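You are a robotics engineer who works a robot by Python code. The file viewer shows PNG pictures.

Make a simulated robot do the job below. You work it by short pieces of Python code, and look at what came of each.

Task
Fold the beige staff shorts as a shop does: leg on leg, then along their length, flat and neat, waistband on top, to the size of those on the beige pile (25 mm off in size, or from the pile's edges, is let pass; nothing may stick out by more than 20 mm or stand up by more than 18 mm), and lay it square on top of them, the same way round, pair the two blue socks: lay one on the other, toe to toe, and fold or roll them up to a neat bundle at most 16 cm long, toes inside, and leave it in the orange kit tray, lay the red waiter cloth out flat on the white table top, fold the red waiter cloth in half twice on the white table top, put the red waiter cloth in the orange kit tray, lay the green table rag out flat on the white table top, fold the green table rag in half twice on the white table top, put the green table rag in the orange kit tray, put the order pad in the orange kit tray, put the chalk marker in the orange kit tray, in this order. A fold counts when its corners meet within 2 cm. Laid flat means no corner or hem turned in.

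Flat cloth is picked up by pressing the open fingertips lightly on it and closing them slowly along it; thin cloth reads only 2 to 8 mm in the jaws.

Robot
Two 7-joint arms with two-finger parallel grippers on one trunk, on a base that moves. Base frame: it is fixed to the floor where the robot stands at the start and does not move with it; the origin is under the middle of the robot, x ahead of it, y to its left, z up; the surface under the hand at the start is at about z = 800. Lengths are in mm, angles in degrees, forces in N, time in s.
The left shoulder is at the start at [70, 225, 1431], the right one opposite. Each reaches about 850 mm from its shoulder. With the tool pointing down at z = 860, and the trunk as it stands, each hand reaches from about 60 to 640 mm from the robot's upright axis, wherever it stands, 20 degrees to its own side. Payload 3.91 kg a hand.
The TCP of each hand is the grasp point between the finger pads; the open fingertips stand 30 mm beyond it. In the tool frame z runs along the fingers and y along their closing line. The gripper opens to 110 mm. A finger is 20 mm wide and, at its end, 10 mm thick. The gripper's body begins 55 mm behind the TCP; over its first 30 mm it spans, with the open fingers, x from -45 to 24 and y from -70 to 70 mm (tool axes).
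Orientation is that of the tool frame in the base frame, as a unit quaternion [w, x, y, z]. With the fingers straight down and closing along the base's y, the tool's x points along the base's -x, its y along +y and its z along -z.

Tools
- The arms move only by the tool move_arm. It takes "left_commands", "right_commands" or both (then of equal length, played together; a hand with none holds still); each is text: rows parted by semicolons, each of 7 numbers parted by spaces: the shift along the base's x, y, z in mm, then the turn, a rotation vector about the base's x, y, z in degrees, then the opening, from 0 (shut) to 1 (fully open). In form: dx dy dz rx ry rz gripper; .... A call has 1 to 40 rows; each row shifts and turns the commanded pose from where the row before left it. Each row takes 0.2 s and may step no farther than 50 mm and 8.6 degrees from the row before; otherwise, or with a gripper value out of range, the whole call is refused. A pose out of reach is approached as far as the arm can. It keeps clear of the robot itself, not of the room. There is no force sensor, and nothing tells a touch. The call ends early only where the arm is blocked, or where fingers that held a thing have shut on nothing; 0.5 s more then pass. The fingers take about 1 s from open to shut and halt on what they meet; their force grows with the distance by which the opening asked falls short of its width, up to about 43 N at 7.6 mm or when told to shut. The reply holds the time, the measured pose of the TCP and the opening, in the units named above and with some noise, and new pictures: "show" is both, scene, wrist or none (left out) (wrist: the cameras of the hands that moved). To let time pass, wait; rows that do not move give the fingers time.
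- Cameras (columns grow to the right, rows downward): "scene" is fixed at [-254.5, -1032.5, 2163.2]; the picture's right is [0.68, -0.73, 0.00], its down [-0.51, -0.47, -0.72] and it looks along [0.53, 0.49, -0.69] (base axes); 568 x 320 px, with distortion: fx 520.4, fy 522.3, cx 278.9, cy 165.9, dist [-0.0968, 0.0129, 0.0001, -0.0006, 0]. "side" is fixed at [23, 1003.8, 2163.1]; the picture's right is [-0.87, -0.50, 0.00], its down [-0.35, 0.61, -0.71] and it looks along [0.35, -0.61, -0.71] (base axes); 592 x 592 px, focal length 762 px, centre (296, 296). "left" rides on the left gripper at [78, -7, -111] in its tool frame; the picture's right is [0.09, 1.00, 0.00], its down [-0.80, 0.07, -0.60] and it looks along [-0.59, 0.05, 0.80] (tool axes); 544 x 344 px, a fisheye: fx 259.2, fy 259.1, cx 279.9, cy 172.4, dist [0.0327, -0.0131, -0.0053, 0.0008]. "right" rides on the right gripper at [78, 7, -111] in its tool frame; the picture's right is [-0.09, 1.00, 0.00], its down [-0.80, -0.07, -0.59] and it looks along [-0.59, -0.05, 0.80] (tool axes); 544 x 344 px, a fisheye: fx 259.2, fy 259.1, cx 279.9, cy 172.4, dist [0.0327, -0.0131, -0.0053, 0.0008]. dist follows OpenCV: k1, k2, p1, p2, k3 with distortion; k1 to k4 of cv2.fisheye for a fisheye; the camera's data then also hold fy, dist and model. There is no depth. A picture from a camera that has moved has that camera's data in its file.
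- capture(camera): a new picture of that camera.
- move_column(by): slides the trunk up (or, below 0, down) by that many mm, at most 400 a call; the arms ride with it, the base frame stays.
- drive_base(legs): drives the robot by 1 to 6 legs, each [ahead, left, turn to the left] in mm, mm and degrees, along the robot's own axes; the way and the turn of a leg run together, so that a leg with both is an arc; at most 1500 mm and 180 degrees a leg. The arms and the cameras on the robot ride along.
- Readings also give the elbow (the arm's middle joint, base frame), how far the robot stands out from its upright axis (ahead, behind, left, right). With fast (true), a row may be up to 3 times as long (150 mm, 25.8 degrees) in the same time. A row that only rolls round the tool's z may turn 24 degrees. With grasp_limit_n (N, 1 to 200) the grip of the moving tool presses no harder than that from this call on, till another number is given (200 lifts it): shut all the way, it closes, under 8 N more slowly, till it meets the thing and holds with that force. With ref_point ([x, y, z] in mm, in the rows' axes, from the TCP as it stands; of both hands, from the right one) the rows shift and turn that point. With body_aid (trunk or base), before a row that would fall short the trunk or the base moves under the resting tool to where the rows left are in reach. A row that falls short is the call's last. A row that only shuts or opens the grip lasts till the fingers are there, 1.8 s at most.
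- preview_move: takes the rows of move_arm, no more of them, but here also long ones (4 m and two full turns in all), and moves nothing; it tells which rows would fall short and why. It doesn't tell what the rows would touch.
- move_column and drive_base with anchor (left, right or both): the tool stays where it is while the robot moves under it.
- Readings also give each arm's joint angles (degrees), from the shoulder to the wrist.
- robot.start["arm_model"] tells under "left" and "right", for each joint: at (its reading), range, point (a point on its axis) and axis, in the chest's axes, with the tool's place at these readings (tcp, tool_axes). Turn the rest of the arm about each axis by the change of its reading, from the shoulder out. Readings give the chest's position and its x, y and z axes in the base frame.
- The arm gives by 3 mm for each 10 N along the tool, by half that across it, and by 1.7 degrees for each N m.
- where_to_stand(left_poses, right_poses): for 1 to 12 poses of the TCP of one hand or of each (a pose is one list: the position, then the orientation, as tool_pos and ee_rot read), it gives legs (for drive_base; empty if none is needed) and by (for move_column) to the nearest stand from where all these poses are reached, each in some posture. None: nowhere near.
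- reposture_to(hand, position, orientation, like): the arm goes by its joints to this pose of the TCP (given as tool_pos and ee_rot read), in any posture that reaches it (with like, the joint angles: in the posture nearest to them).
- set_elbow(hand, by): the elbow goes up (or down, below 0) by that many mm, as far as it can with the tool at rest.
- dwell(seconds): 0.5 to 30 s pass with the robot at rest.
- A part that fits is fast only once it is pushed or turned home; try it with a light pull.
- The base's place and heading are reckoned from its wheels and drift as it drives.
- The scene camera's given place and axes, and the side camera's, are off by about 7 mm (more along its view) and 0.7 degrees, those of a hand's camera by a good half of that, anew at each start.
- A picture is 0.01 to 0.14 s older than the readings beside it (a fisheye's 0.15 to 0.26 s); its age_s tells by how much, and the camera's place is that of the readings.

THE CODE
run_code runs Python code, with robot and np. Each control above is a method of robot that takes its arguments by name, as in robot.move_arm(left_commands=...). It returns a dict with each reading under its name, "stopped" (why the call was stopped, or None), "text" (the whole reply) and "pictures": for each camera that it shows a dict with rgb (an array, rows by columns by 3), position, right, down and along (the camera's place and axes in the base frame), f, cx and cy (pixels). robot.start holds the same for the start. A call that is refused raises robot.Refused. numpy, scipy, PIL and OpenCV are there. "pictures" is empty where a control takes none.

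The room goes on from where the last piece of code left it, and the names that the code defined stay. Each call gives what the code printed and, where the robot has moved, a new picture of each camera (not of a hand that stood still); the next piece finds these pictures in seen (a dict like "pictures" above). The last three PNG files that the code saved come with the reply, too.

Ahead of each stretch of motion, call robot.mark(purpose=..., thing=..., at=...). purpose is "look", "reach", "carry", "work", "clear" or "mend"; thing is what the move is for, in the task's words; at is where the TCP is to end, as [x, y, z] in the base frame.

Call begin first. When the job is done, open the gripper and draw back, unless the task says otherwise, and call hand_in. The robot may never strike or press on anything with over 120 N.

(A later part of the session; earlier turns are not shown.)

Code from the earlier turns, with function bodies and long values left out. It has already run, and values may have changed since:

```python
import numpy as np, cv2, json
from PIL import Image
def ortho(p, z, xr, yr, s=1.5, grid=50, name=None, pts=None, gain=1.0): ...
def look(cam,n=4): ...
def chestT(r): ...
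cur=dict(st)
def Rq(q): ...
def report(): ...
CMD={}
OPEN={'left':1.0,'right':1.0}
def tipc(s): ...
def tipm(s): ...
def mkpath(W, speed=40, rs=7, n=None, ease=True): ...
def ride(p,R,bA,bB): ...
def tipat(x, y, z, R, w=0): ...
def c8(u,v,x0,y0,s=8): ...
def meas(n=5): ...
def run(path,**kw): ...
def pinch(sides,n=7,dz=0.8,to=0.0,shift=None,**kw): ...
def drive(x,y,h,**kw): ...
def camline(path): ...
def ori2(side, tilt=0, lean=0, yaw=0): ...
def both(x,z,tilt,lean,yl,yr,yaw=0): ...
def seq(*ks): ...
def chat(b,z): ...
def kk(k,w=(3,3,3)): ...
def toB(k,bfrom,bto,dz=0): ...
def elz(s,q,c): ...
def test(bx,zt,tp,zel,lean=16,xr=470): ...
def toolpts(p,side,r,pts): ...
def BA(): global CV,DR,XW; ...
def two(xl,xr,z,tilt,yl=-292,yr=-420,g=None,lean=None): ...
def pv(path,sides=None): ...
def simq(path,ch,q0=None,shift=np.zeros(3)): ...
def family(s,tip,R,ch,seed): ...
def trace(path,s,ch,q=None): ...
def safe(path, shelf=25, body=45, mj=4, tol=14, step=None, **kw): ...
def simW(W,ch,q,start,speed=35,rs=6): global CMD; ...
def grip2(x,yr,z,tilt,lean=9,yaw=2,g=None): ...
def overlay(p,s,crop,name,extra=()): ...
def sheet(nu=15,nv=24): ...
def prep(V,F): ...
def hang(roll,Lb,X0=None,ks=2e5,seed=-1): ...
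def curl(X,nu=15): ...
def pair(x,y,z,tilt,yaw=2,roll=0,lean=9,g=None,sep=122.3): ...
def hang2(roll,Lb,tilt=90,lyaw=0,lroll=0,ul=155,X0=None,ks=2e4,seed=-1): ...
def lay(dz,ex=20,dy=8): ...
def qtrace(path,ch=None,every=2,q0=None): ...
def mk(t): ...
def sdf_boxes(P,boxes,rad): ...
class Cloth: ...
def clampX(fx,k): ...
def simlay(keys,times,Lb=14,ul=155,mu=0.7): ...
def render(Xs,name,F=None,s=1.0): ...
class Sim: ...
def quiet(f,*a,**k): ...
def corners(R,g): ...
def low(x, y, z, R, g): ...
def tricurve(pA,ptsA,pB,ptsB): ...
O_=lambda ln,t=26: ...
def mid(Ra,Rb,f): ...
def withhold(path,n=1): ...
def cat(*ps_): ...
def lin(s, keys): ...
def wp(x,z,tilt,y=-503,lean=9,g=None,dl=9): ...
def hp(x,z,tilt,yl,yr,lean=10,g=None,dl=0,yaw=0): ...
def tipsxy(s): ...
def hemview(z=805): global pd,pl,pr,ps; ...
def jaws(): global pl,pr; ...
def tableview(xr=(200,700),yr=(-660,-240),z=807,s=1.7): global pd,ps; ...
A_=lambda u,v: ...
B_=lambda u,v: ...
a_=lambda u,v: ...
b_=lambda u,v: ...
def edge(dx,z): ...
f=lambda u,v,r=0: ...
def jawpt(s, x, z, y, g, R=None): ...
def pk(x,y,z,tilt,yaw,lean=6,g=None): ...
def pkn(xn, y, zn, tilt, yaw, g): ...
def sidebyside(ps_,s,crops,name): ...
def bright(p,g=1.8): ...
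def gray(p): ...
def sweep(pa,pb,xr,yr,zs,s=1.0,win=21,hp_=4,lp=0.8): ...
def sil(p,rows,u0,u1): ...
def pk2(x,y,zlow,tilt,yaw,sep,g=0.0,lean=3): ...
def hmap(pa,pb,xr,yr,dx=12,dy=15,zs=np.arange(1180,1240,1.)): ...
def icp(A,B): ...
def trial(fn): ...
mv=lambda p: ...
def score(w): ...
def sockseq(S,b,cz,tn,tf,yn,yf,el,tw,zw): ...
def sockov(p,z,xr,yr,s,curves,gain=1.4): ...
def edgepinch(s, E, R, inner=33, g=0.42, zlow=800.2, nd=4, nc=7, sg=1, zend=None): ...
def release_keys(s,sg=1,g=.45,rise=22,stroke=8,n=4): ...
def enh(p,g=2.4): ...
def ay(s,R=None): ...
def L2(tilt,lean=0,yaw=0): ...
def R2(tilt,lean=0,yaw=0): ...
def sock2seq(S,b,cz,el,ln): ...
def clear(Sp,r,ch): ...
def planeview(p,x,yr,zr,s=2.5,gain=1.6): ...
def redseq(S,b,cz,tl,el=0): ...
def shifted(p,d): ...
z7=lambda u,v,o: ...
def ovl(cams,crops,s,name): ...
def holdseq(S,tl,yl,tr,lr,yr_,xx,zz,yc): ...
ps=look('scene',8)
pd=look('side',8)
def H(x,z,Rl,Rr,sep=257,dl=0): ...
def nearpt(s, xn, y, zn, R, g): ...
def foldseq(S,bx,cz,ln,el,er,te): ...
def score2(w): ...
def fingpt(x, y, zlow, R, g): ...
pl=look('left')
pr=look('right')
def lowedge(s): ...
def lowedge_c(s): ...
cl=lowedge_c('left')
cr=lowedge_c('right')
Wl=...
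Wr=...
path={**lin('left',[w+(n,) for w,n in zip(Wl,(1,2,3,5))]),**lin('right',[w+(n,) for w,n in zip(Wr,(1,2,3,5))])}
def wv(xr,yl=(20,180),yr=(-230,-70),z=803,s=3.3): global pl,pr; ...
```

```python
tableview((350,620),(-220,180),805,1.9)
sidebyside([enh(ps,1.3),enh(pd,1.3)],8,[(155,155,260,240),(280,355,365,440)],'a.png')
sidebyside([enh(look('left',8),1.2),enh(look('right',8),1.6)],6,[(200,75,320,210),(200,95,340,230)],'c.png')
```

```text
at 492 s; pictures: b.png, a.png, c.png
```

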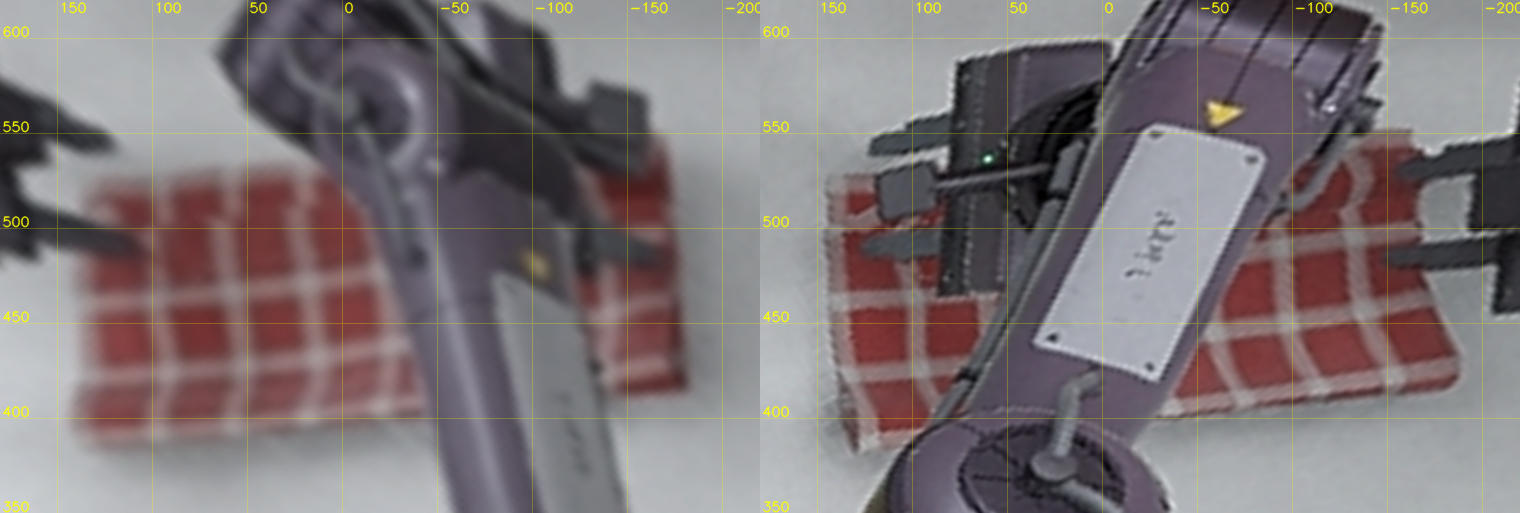

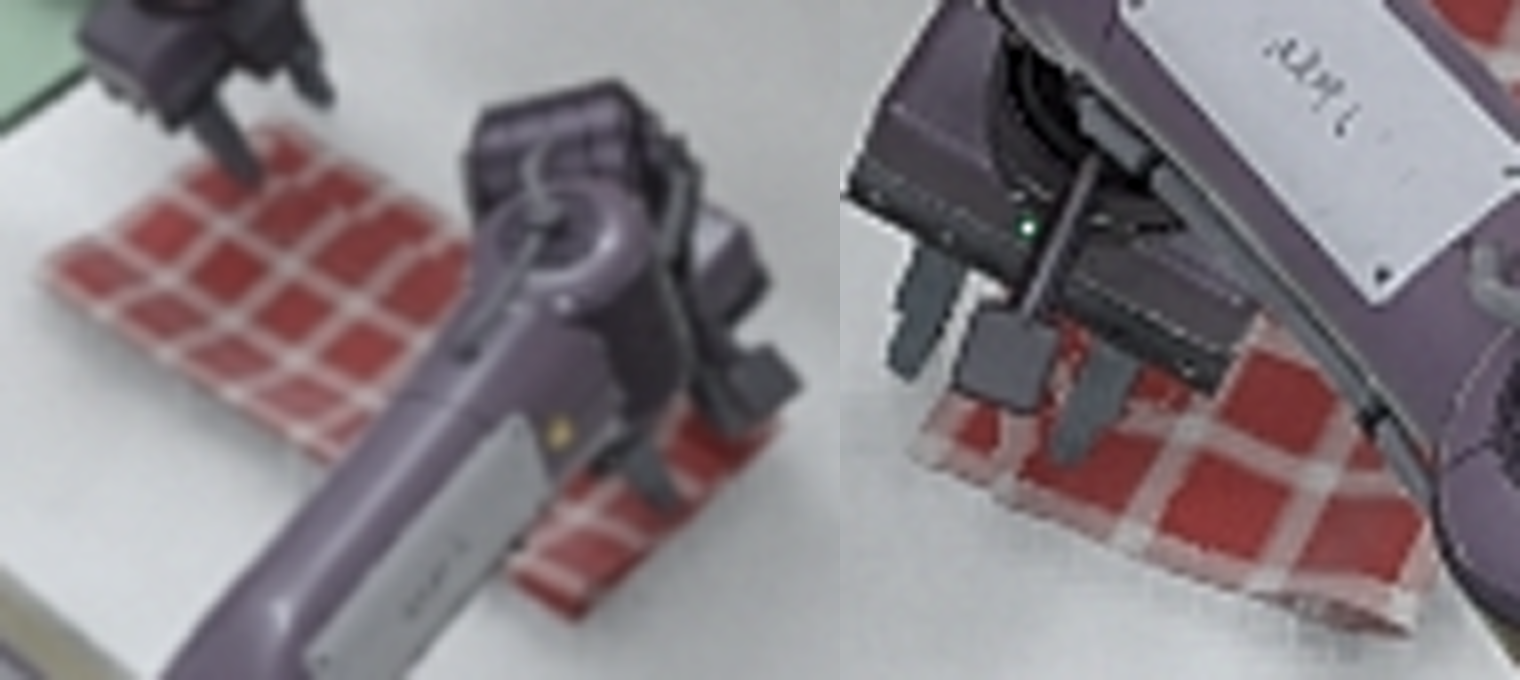

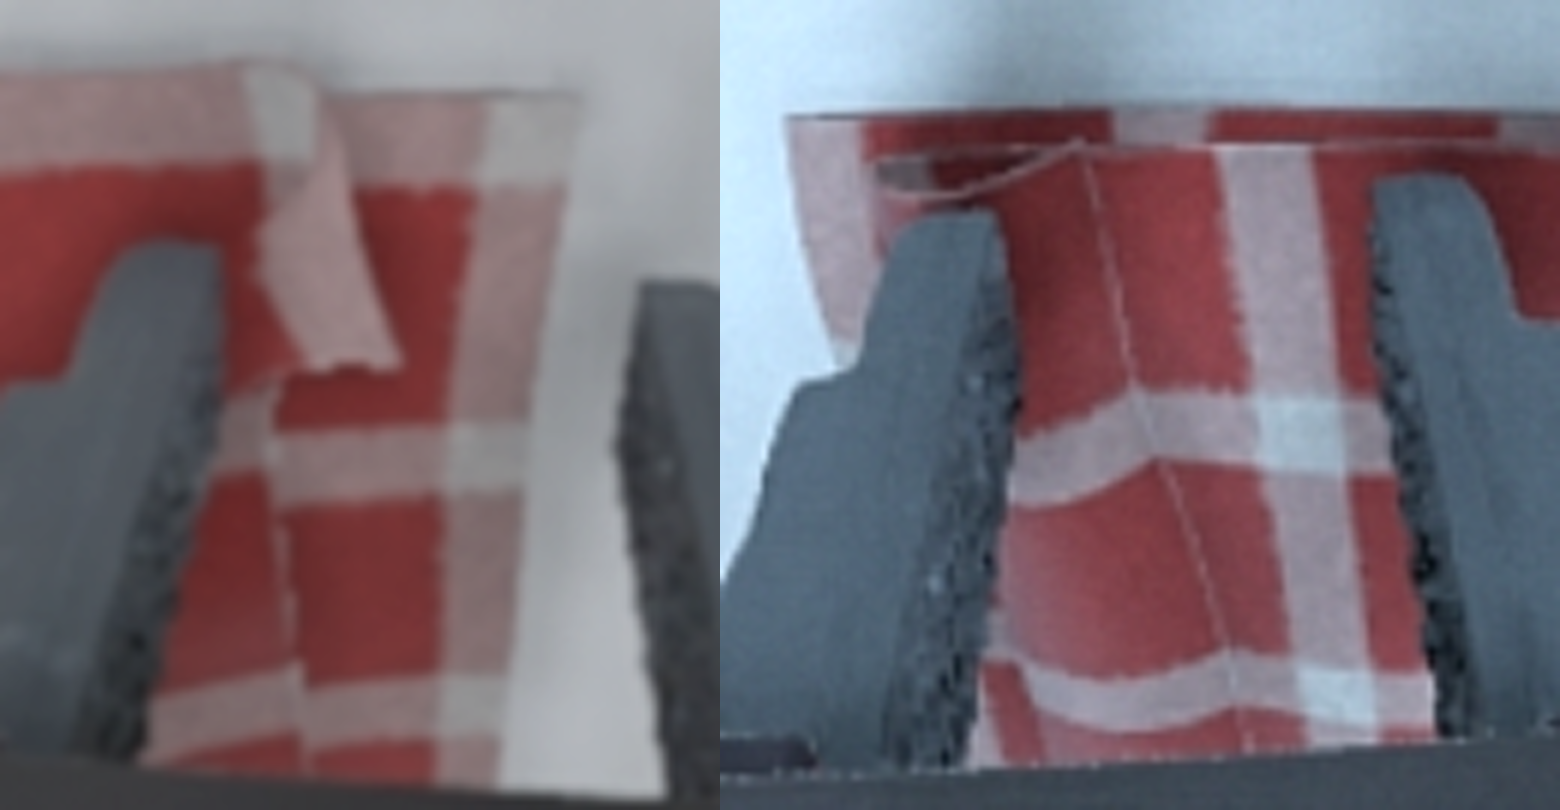

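```python
def span(s,xn,xf,y,zn,zf,lean=0,yaw=3):
    # inner fingertip edges of the near and far finger at (xn,zn),(xf,zf); y is that of the middle
    d=np.hypot(xf-xn,zf-zn); t=np.degrees(np.arctan2(zf-zn,xf-xn))
    return (np.array([(xn+xf)/2,y,(zn+zf)/2]),ori2(s,t,lean,yaw),d/np.cos(np.radians(yaw))/110)
print(tipc('right')-CMD['right'][1][:,1]*-55*OPEN['right'])
kr=[span('right',499.3,548.5,-160,804.8,816)+(2,),span('right',499.6,548.5,-160,803.2,806)+(2,),span('right',499.6,548.5,-160,800.7,799.8)+(2,),(None,None,None,1),
    span('right',489.6,548.5,-160.3,800.7,799.8)+(3,),(None,None,None,1)]
tl=tipc('left'); kl=[(tl+[0,0,1.5],None,None,2),(None,None,None,9)]
path={**lin('right',kr),**lin('left',kl)}; print(simq(path,chestT(cur)))
robot.mark(purpose='mend',thing='red waiter cloth, even the two layers',at=[519,-160,830])
safe(path,body=30,mj=3,shelf=20)
wv((360,600))
```

```text
[ 499.31444771 -160.93111271  805.01921896]
{'right': ([91, 71, 294, 66], 21, 0, [30, -2, -8, 55, -38, -85, -48]), 'left': ([87, 71, 321, 99], 24, 0, [58, 28, -80, 68, -60, -31, 30])}
right tip [ 520.5 -159.7  803.5] err [1.2 0.7 3.3] w 58.8 q [29, -2, -8, 58, -38, -86, -47]
left tip [528.8 114.2 810.8] err [ 1.3  0.2 -0.7] w 39.3 q [58, 28, -79, 69, -60, -31, 31]
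at 494 s; pictures: scene, right, side, a.png, c.png
```

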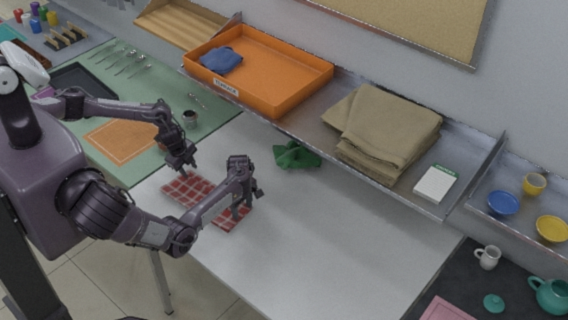

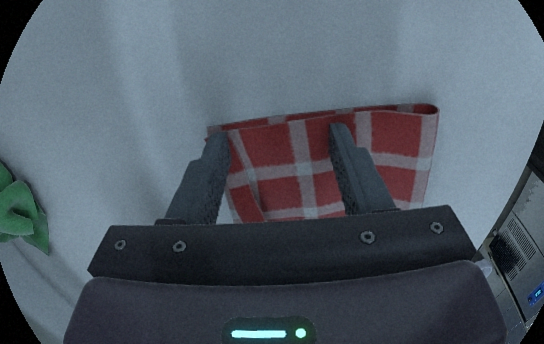

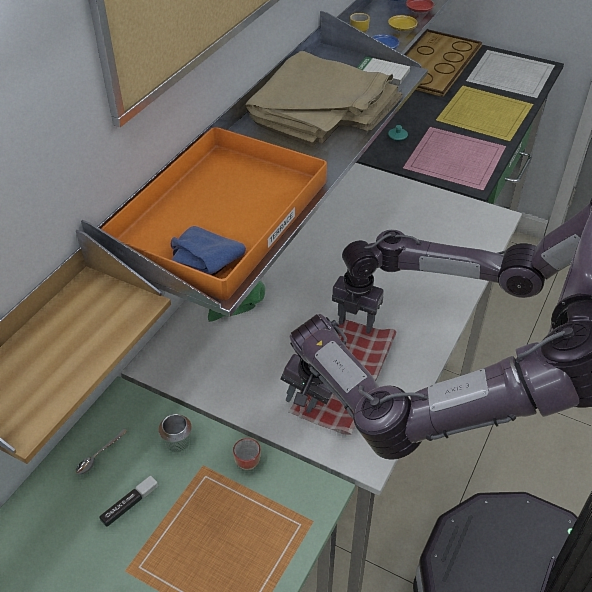

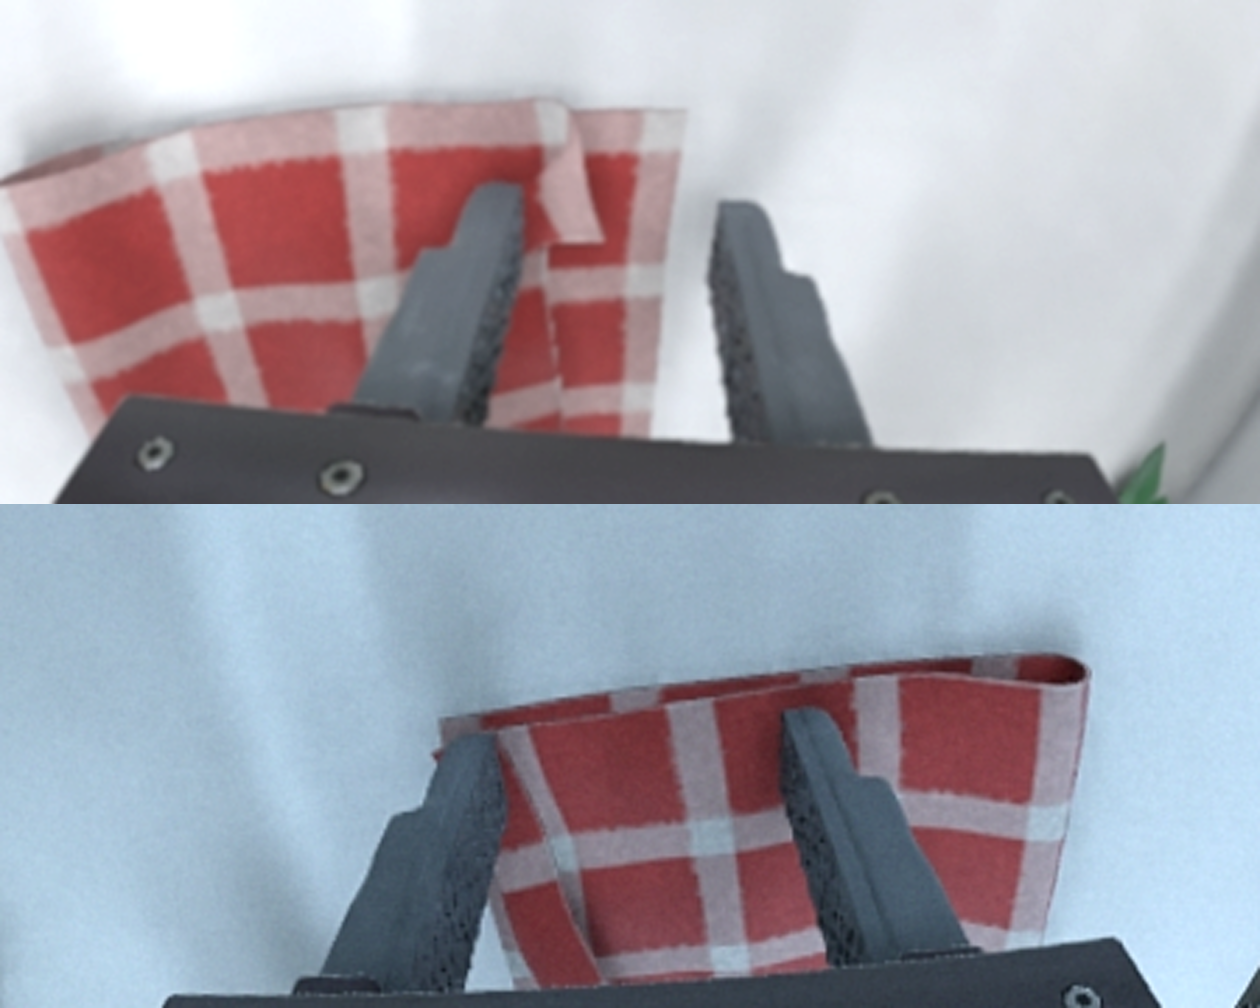

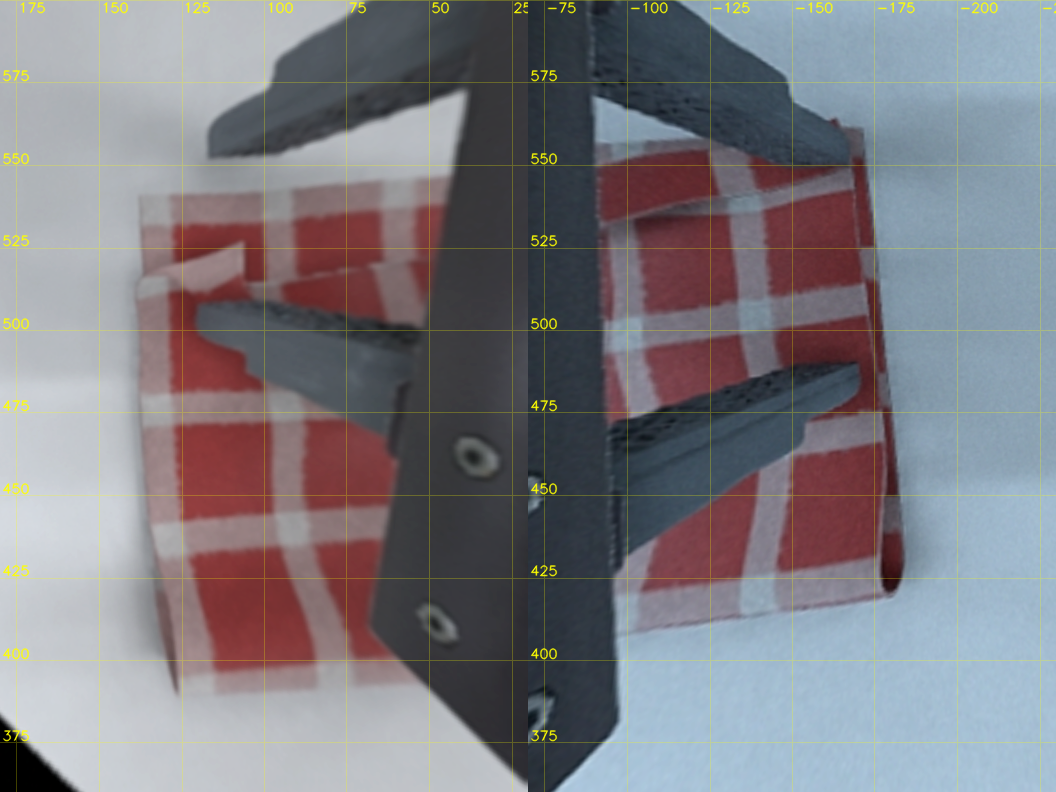

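```python
kr=[span('right',490,549,-160,801.9,804.6)+(2,),span('right',490,566,-159.5,801.9,803.8)+(2,),span('right',490,580,-159,801.9,803.2)+(2,),(None,None,None,1)]
RL=L2(12,1,3)
kl=[fingpt(500,113,805,RL,.36)+(1,),fingpt(512,113,805,RL,.36)+(2,),fingpt(524,113,804.2,RL,.36)+(3,),(None,None,None,1)]
path={**lin('right',kr),**lin('left',kl)}; print(simq(path,chestT(cur)))
robot.mark(purpose='mend',thing='red waiter cloth, turn the hem out',at=[535,-159,833])
safe(path,body=30,mj=3,shelf=20)
wv((370,610))
```

```text
{'right': ([87, 76, 287, 65], 22, 0, [33, -1, -10, 53, -36, -83, -48]), 'left': ([57, 73, 291, 99], 22, 0, [60, 22, -79, 56, -61, -27, 26])}
right tip [ 534.5 -158.9  803.1] err [-0.4  0.3  0.6] w 90.5 q [32, -1, -10, 54, -37, -84, -48]
left tip [555.2 114.4 810. ] err [ 2.  -0.1 -0.6] w 39.3 q [60, 23, -79, 58, -61, -27, 26]
at 496 s; pictures: scene, right, left, side, a.png, c.png
```

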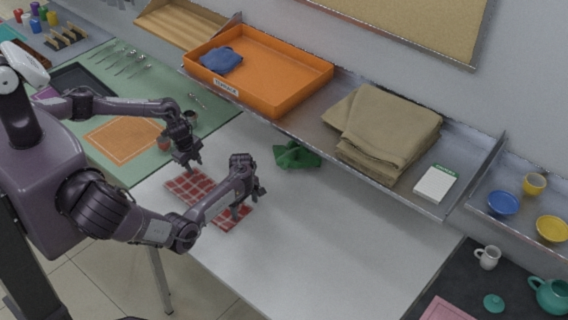

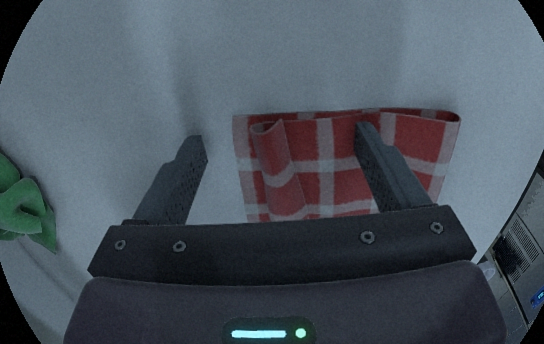

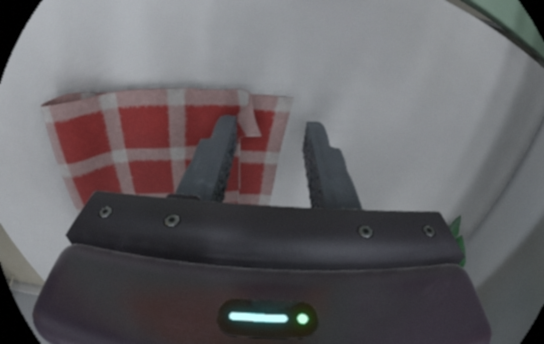

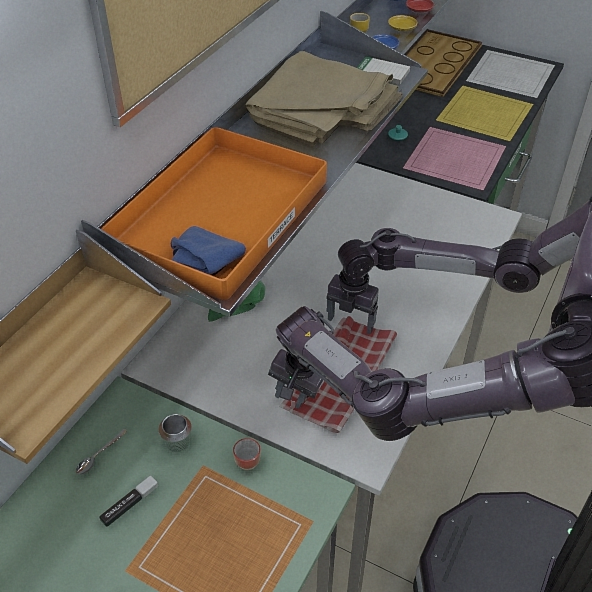

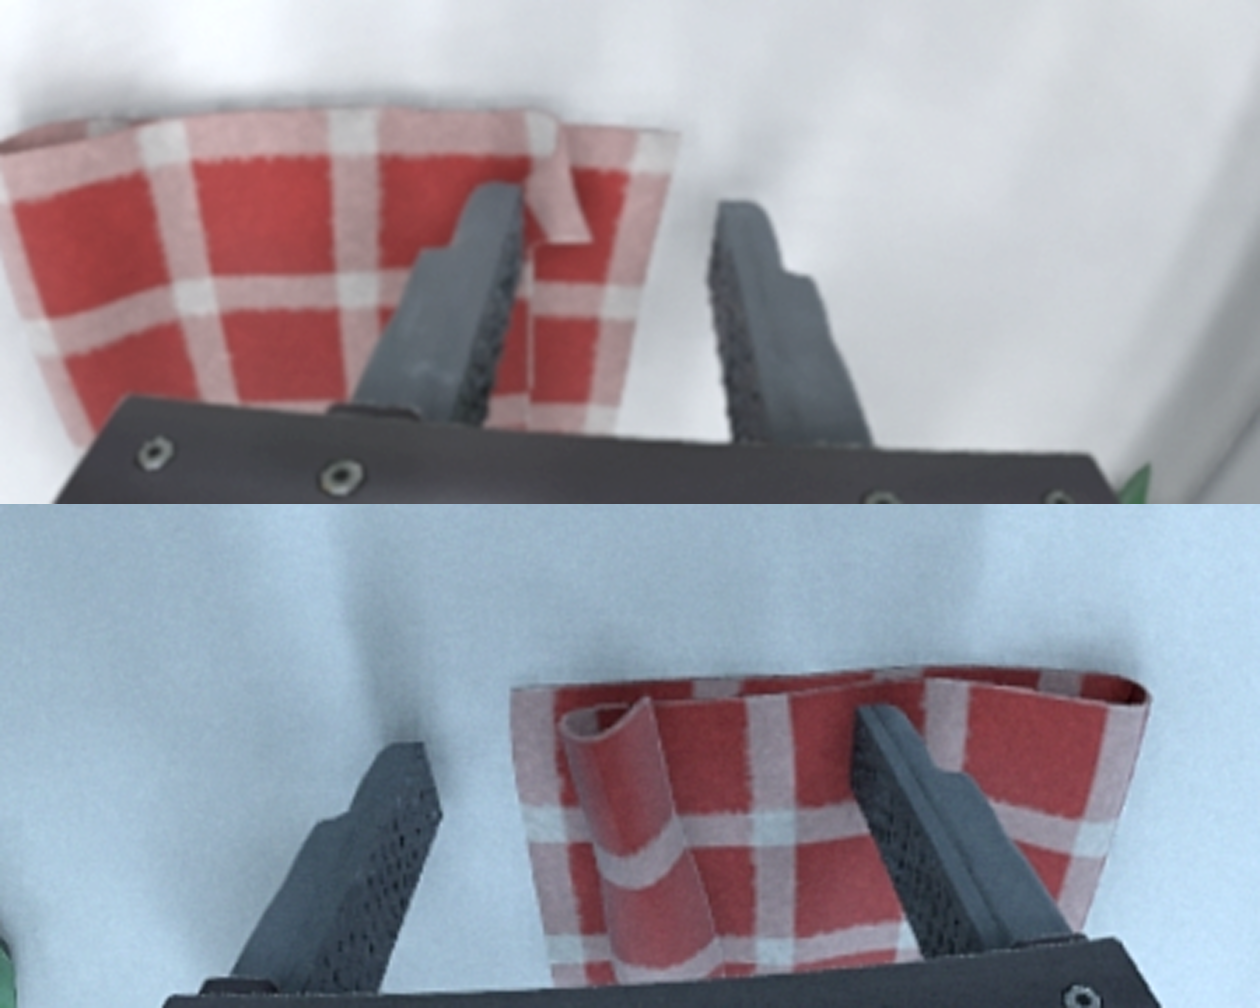

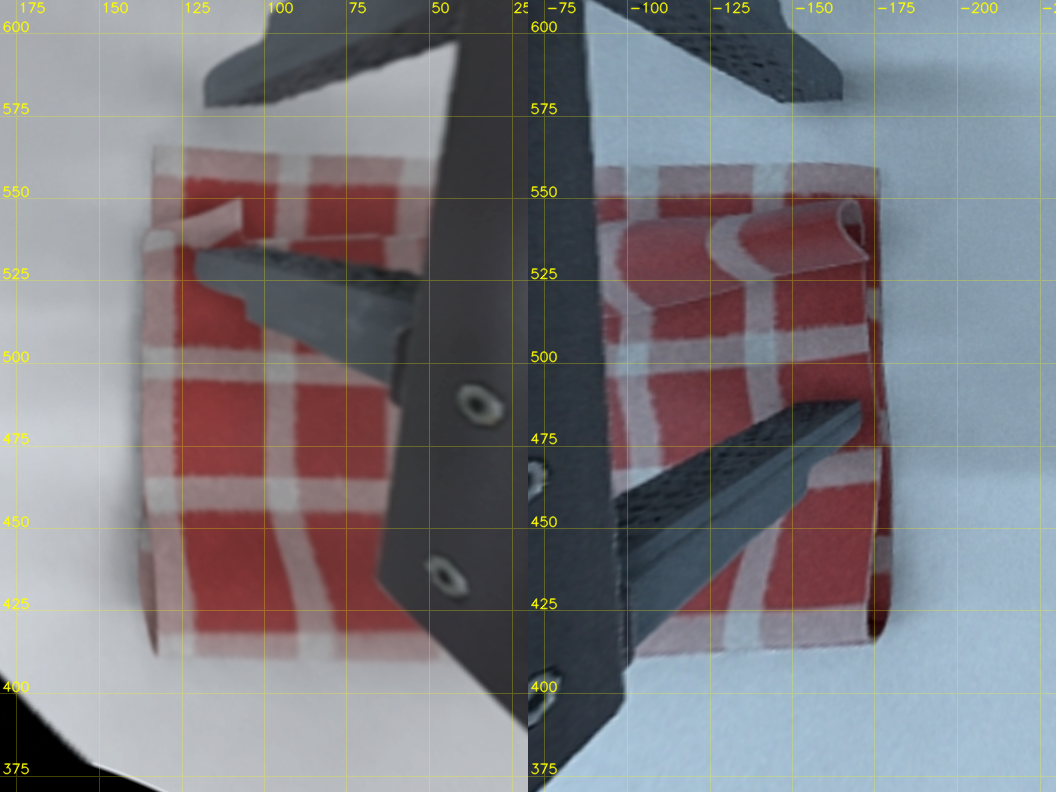

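```python
def tiltm(s):
    R=Rq(cur[s+'_ee_rot']); a=R[:,1]*np.sign(R[0,1]); w=cur[s+'_grip_width']/2; t=tipm(s)
    return round(float(np.degrees(np.arcsin(a[2]))),2),(t-a*w).round(1),(t+a*w).round(1)
print(tiltm('right'))
kr=[span('right',490,575,-159,802,807,yaw=1)+(1,),span('right',490,551,-159,802,806,yaw=1)+(3,),span('right',490,551,-159,800.6,799.7,yaw=1)+(2,),(None,None,None,1),
    span('right',480,551,-159,800.6,799.7,yaw=1)+(3,),(None,None,None,1)]
robot.mark(purpose='mend',thing='red waiter cloth, even the two layers',at=[515,-159,830])
safe(lin('right',kr),body=30,mj=3,shelf=20)
wv((370,610)); print(tiltm('right'))
```

```text
(0.48, array([ 489.3, -161.2,  802.7]), array([ 579.6, -156.5,  803.5]))
right tip [ 516.3 -159.3  802.1] err [ 0.8 -0.2  2. ] w 70.6 q [28, -2, -8, 59, -38, -87, -46]
(-0.73, array([ 481. , -159.8,  802.6]), array([ 551.6, -158.8,  801.7]))
at 499 s; pictures: scene, right, side, a.png, c.png
```

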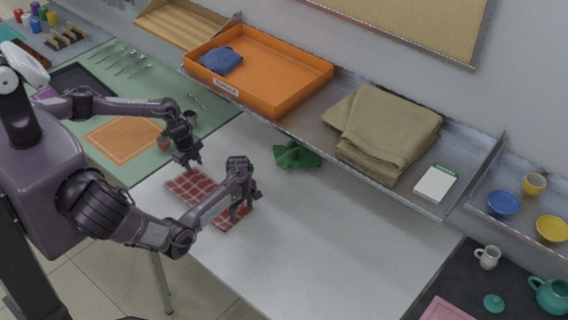

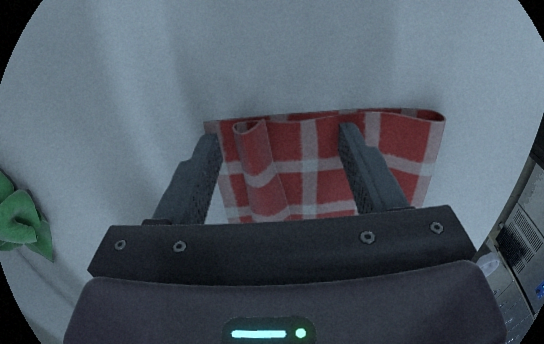

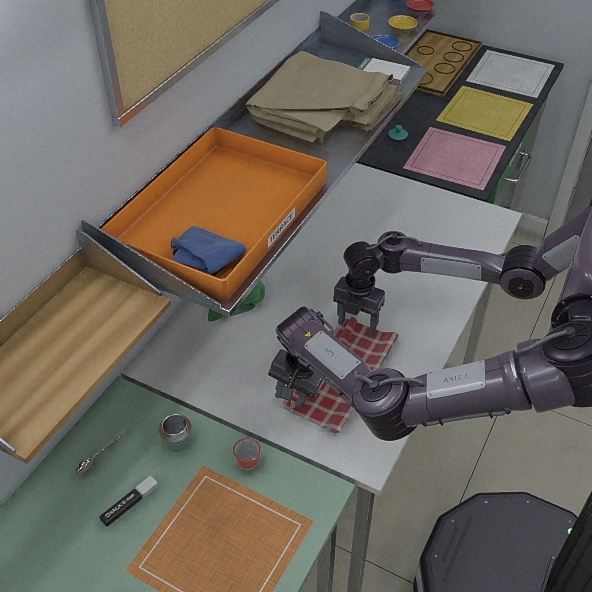

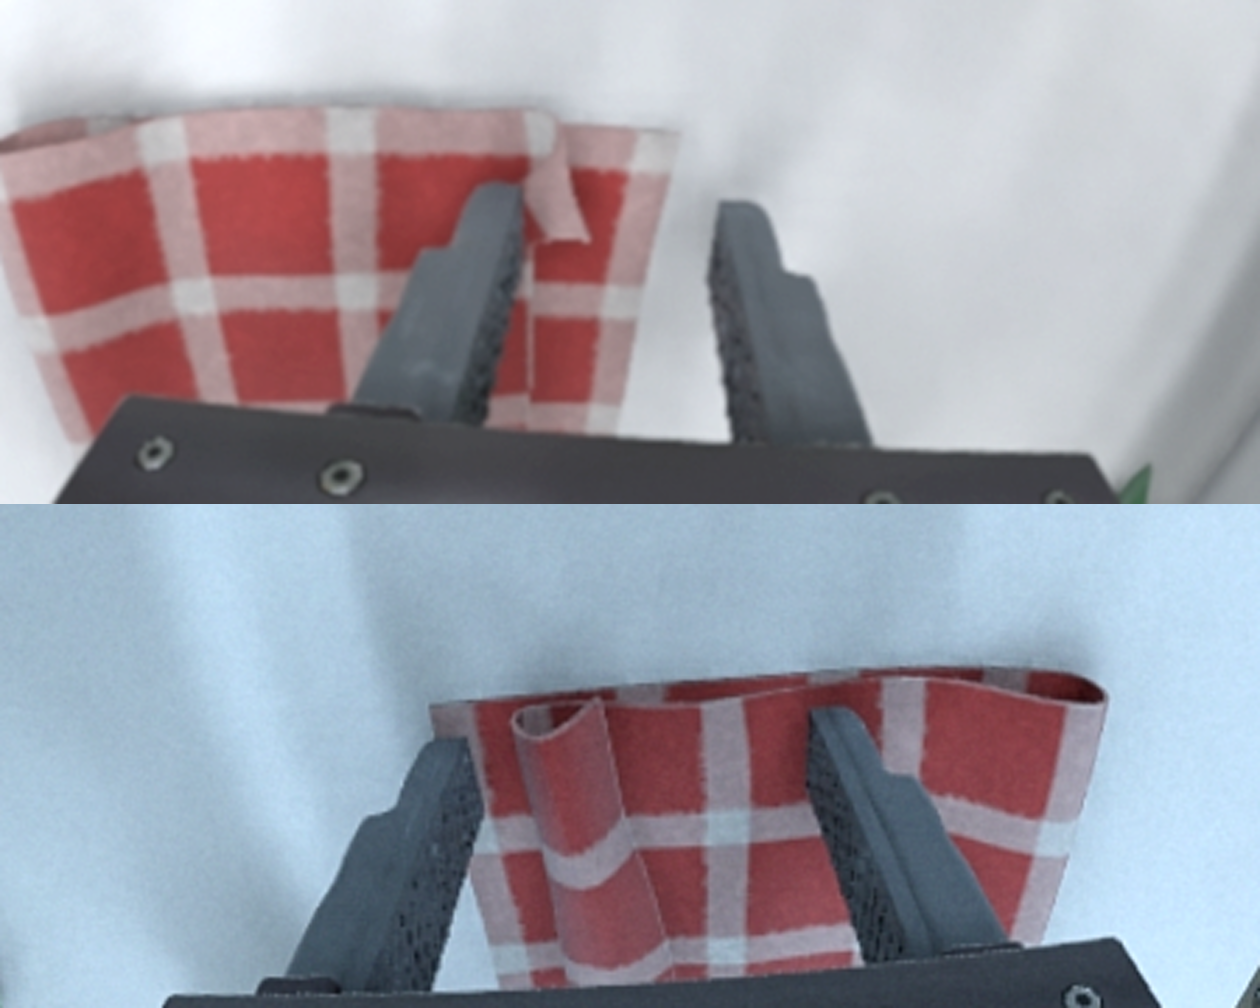

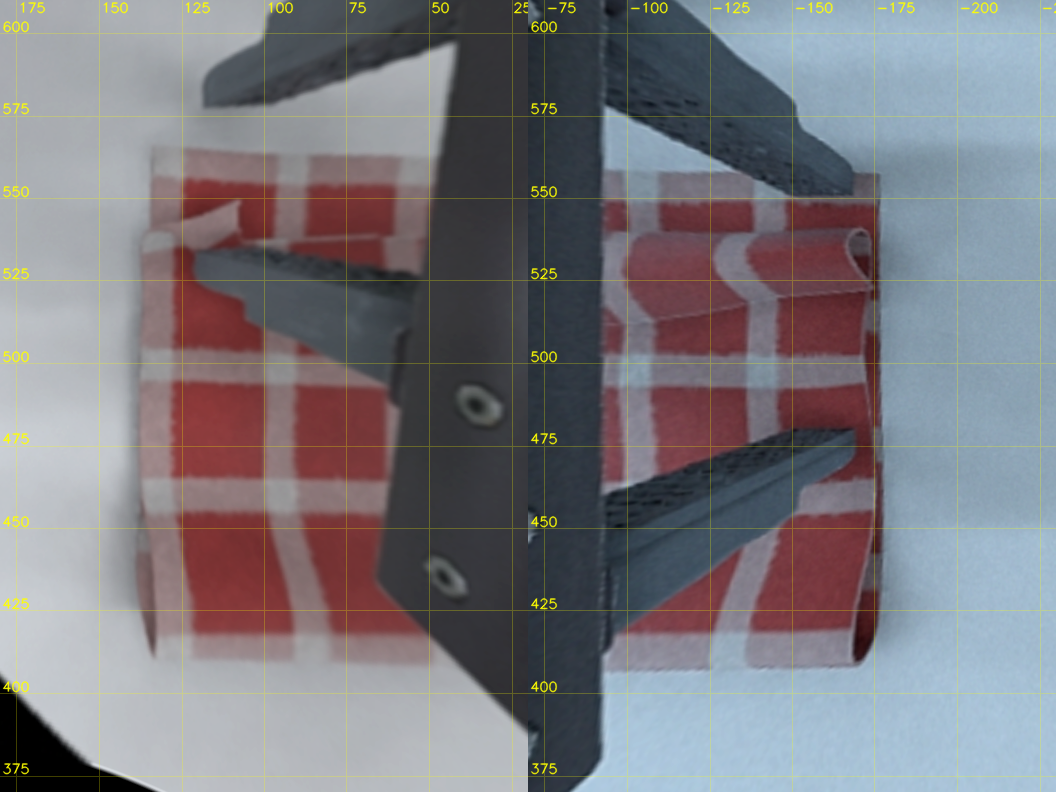

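```python
kr=[span('right',470.5,551,-159,800.6,799.7,yaw=1)+(3,),(None,None,None,1)]
safe(lin('right',kr),body=30,mj=3,shelf=20)
pr=look('right'); o1=ortho(pr,803,(370,610),(-230,-70),3.3,25,gain=1.3)
Wr=[span('right',470.5,551,-158,822,822,yaw=1),span('right',470,510,-125,830,831,yaw=1),span('right',472,485,-98,818,818,yaw=0)]
tl=tipc('left')
Wl=[(tl+[-4,1,26],L2(10,1,3),.36),((505,85,840),L2(5,2,1),.24),span('left',470,483,55,818,818,lean=2,yaw=0)]
path=mkpath({'left':Wl,'right':Wr},speed=25); print(simq(path,chestT(cur)))
robot.mark(purpose='mend',thing='red waiter cloth, turn the hem out',at=[478,-98,848])
safe(path,body=30,mj=3,shelf=20)
wv((370,610),yl=(-10,150),yr=(-190,-30)); Image.fromarray(o1).save('b.png'); report()
```

```text
right tip [ 511.2 -159.   802.2] err [0.5 0.1 2.1] w 80.2 q [27, -2, -7, 61, -38, -88, -45]
{'left': ([42, 90, 290, 99], 8, 0, [59, 17, -77, 60, -75, -25, 35]), 'right': ([84, 87, 308, 40], 16, 0, [22, -6, -12, 68, -37, -91, -39])}
left tip [478.3  54.4 817.3] err [ 1.8 -0.6 -0.7] w 12.2 q [59, 18, -77, 61, -76, -25, 36]
right tip [477.5 -97.9 817.8] err [-1.   0.1 -0.2] w 13.2 q [21, -6, -12, 70, -38, -92, -39]
left shelf,table,wall,body [66, 93, 345, 99] elbow [275.0, 263.0, 1172.0]
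right shelf,table,wall,body [113, 94, 345, 39] elbow [148.0, -224.0, 1048.0]
arms 56
at 502 s; pictures: scene, right, left, side, a.png, c.png, b.png
```

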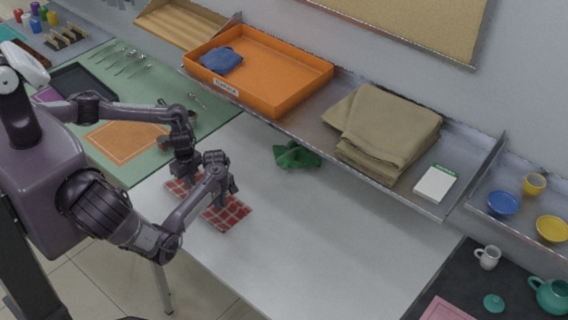

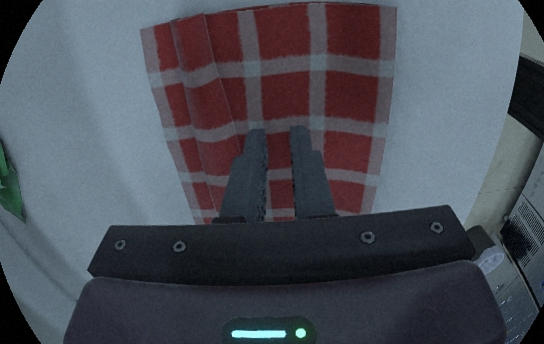

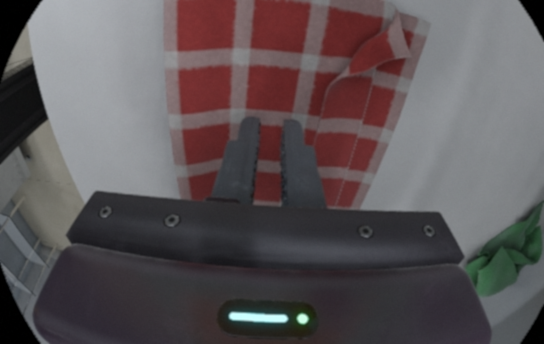

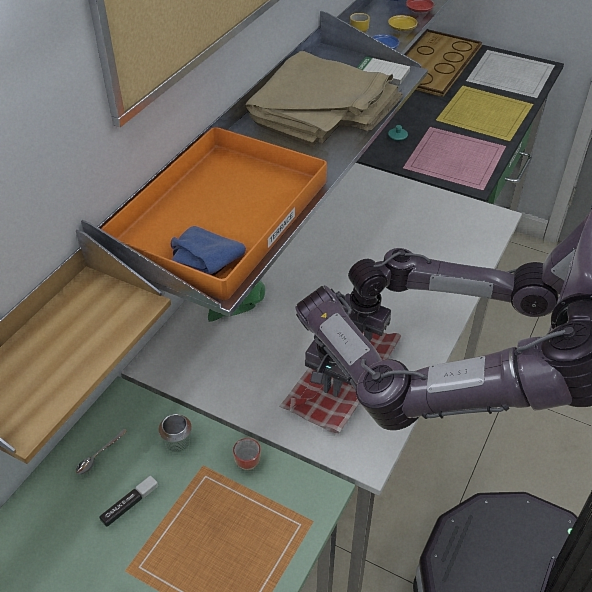

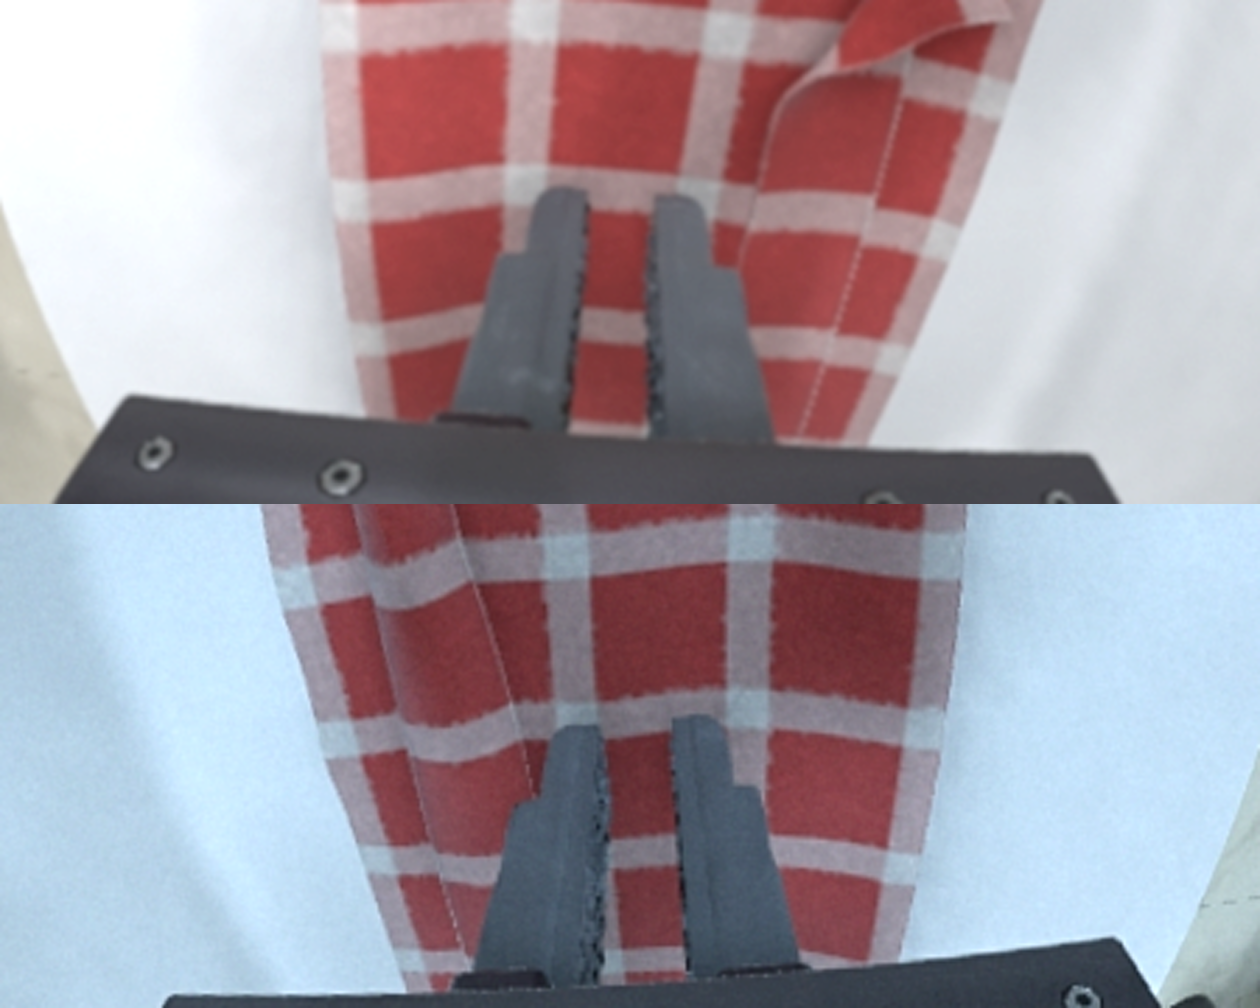

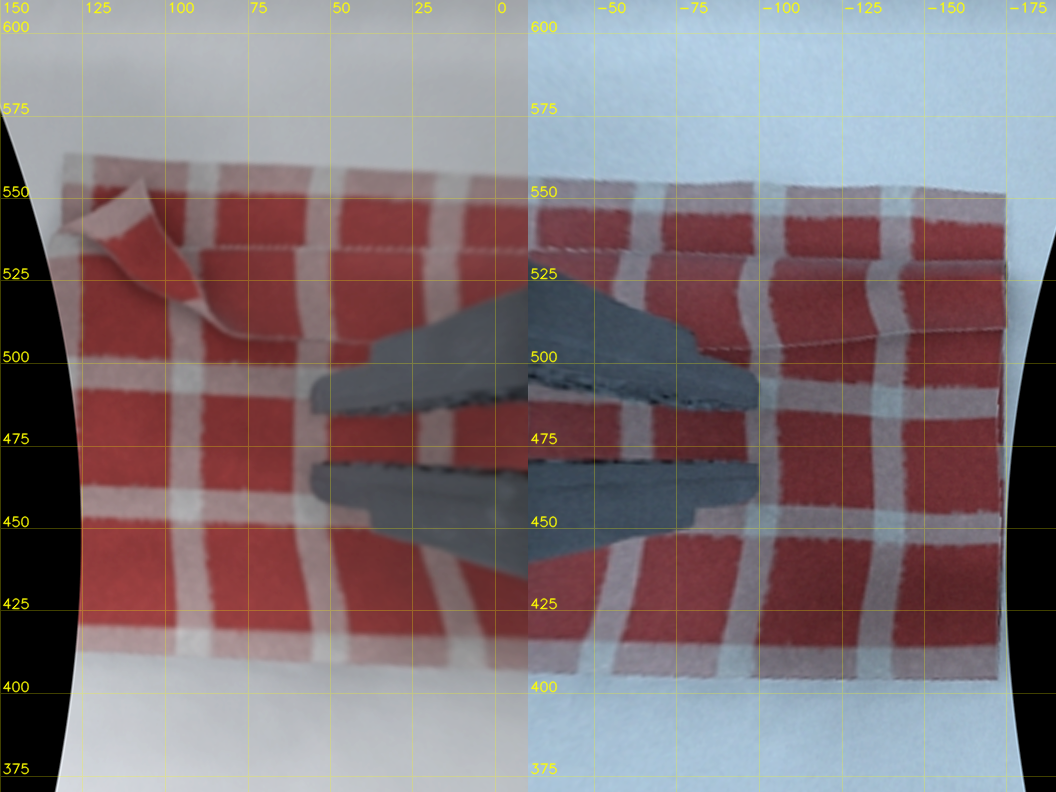

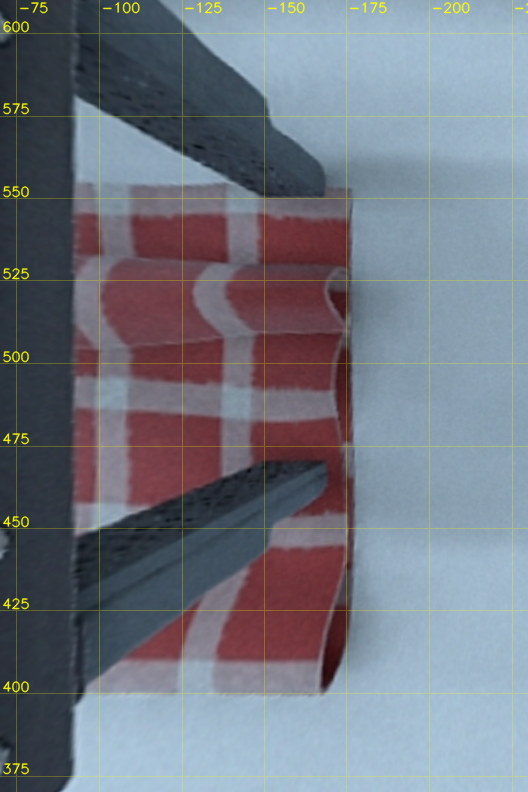

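```python
kl=[span('left',474,487,55,803,802.9,lean=1,yaw=-1)+(2,),span('left',474,487,55,802.2,802.1,lean=1,yaw=-1)+(1,),span('left',474,520,54.7,802.2,802.3,lean=1,yaw=-1)+(5,),span('left',474,545,54.5,802.2,802.9,lean=1,yaw=-1)+(4,),(None,None,None,1)]
kr=[span('right',475,488,-98,802.8,802.7,yaw=-1)+(2,),span('right',475,488,-98,801.8,801.7,yaw=-1)+(1,),span('right',475,520,-98.3,801.8,801.9,yaw=-1)+(5,),span('right',475,544,-98.5,801.8,802.5,yaw=-1)+(4,),(None,None,None,1)]
path={**lin('right',kr),**lin('left',kl)}; print(simq(path,chestT(cur)))
safe(path,body=30,mj=3,shelf=20)
wv((370,610),yl=(-10,150),yr=(-190,-30)); print(tiltm('left'),tiltm('right'))
```

```text
{'right': ([101, 76, 311, 42], 17, 0, [29, -5, -15, 57, -34, -85, -40]), 'left': ([46, 76, 311, 99], 9, 0, [61, 10, -79, 45, -72, -22, 27])}
right tip [508.2 -98.5 802.3] err [-1.1 -0.   0.2] w 69.3 q [28, -5, -15, 58, -34, -86, -40]
left tip [511.8  53.9 802.2] err [ 2.4 -0.5 -0.3] w 71.2 q [61, 11, -78, 45, -72, -23, 27]
(0.33, array([476.2,  54.5, 802. ]), array([547.4,  53.3, 802.4])) (0.24, array([473.6, -98. , 802.2]), array([542.9, -99.1, 802.4]))
at 505 s; pictures: scene, right, left, side, a.png, c.png
```

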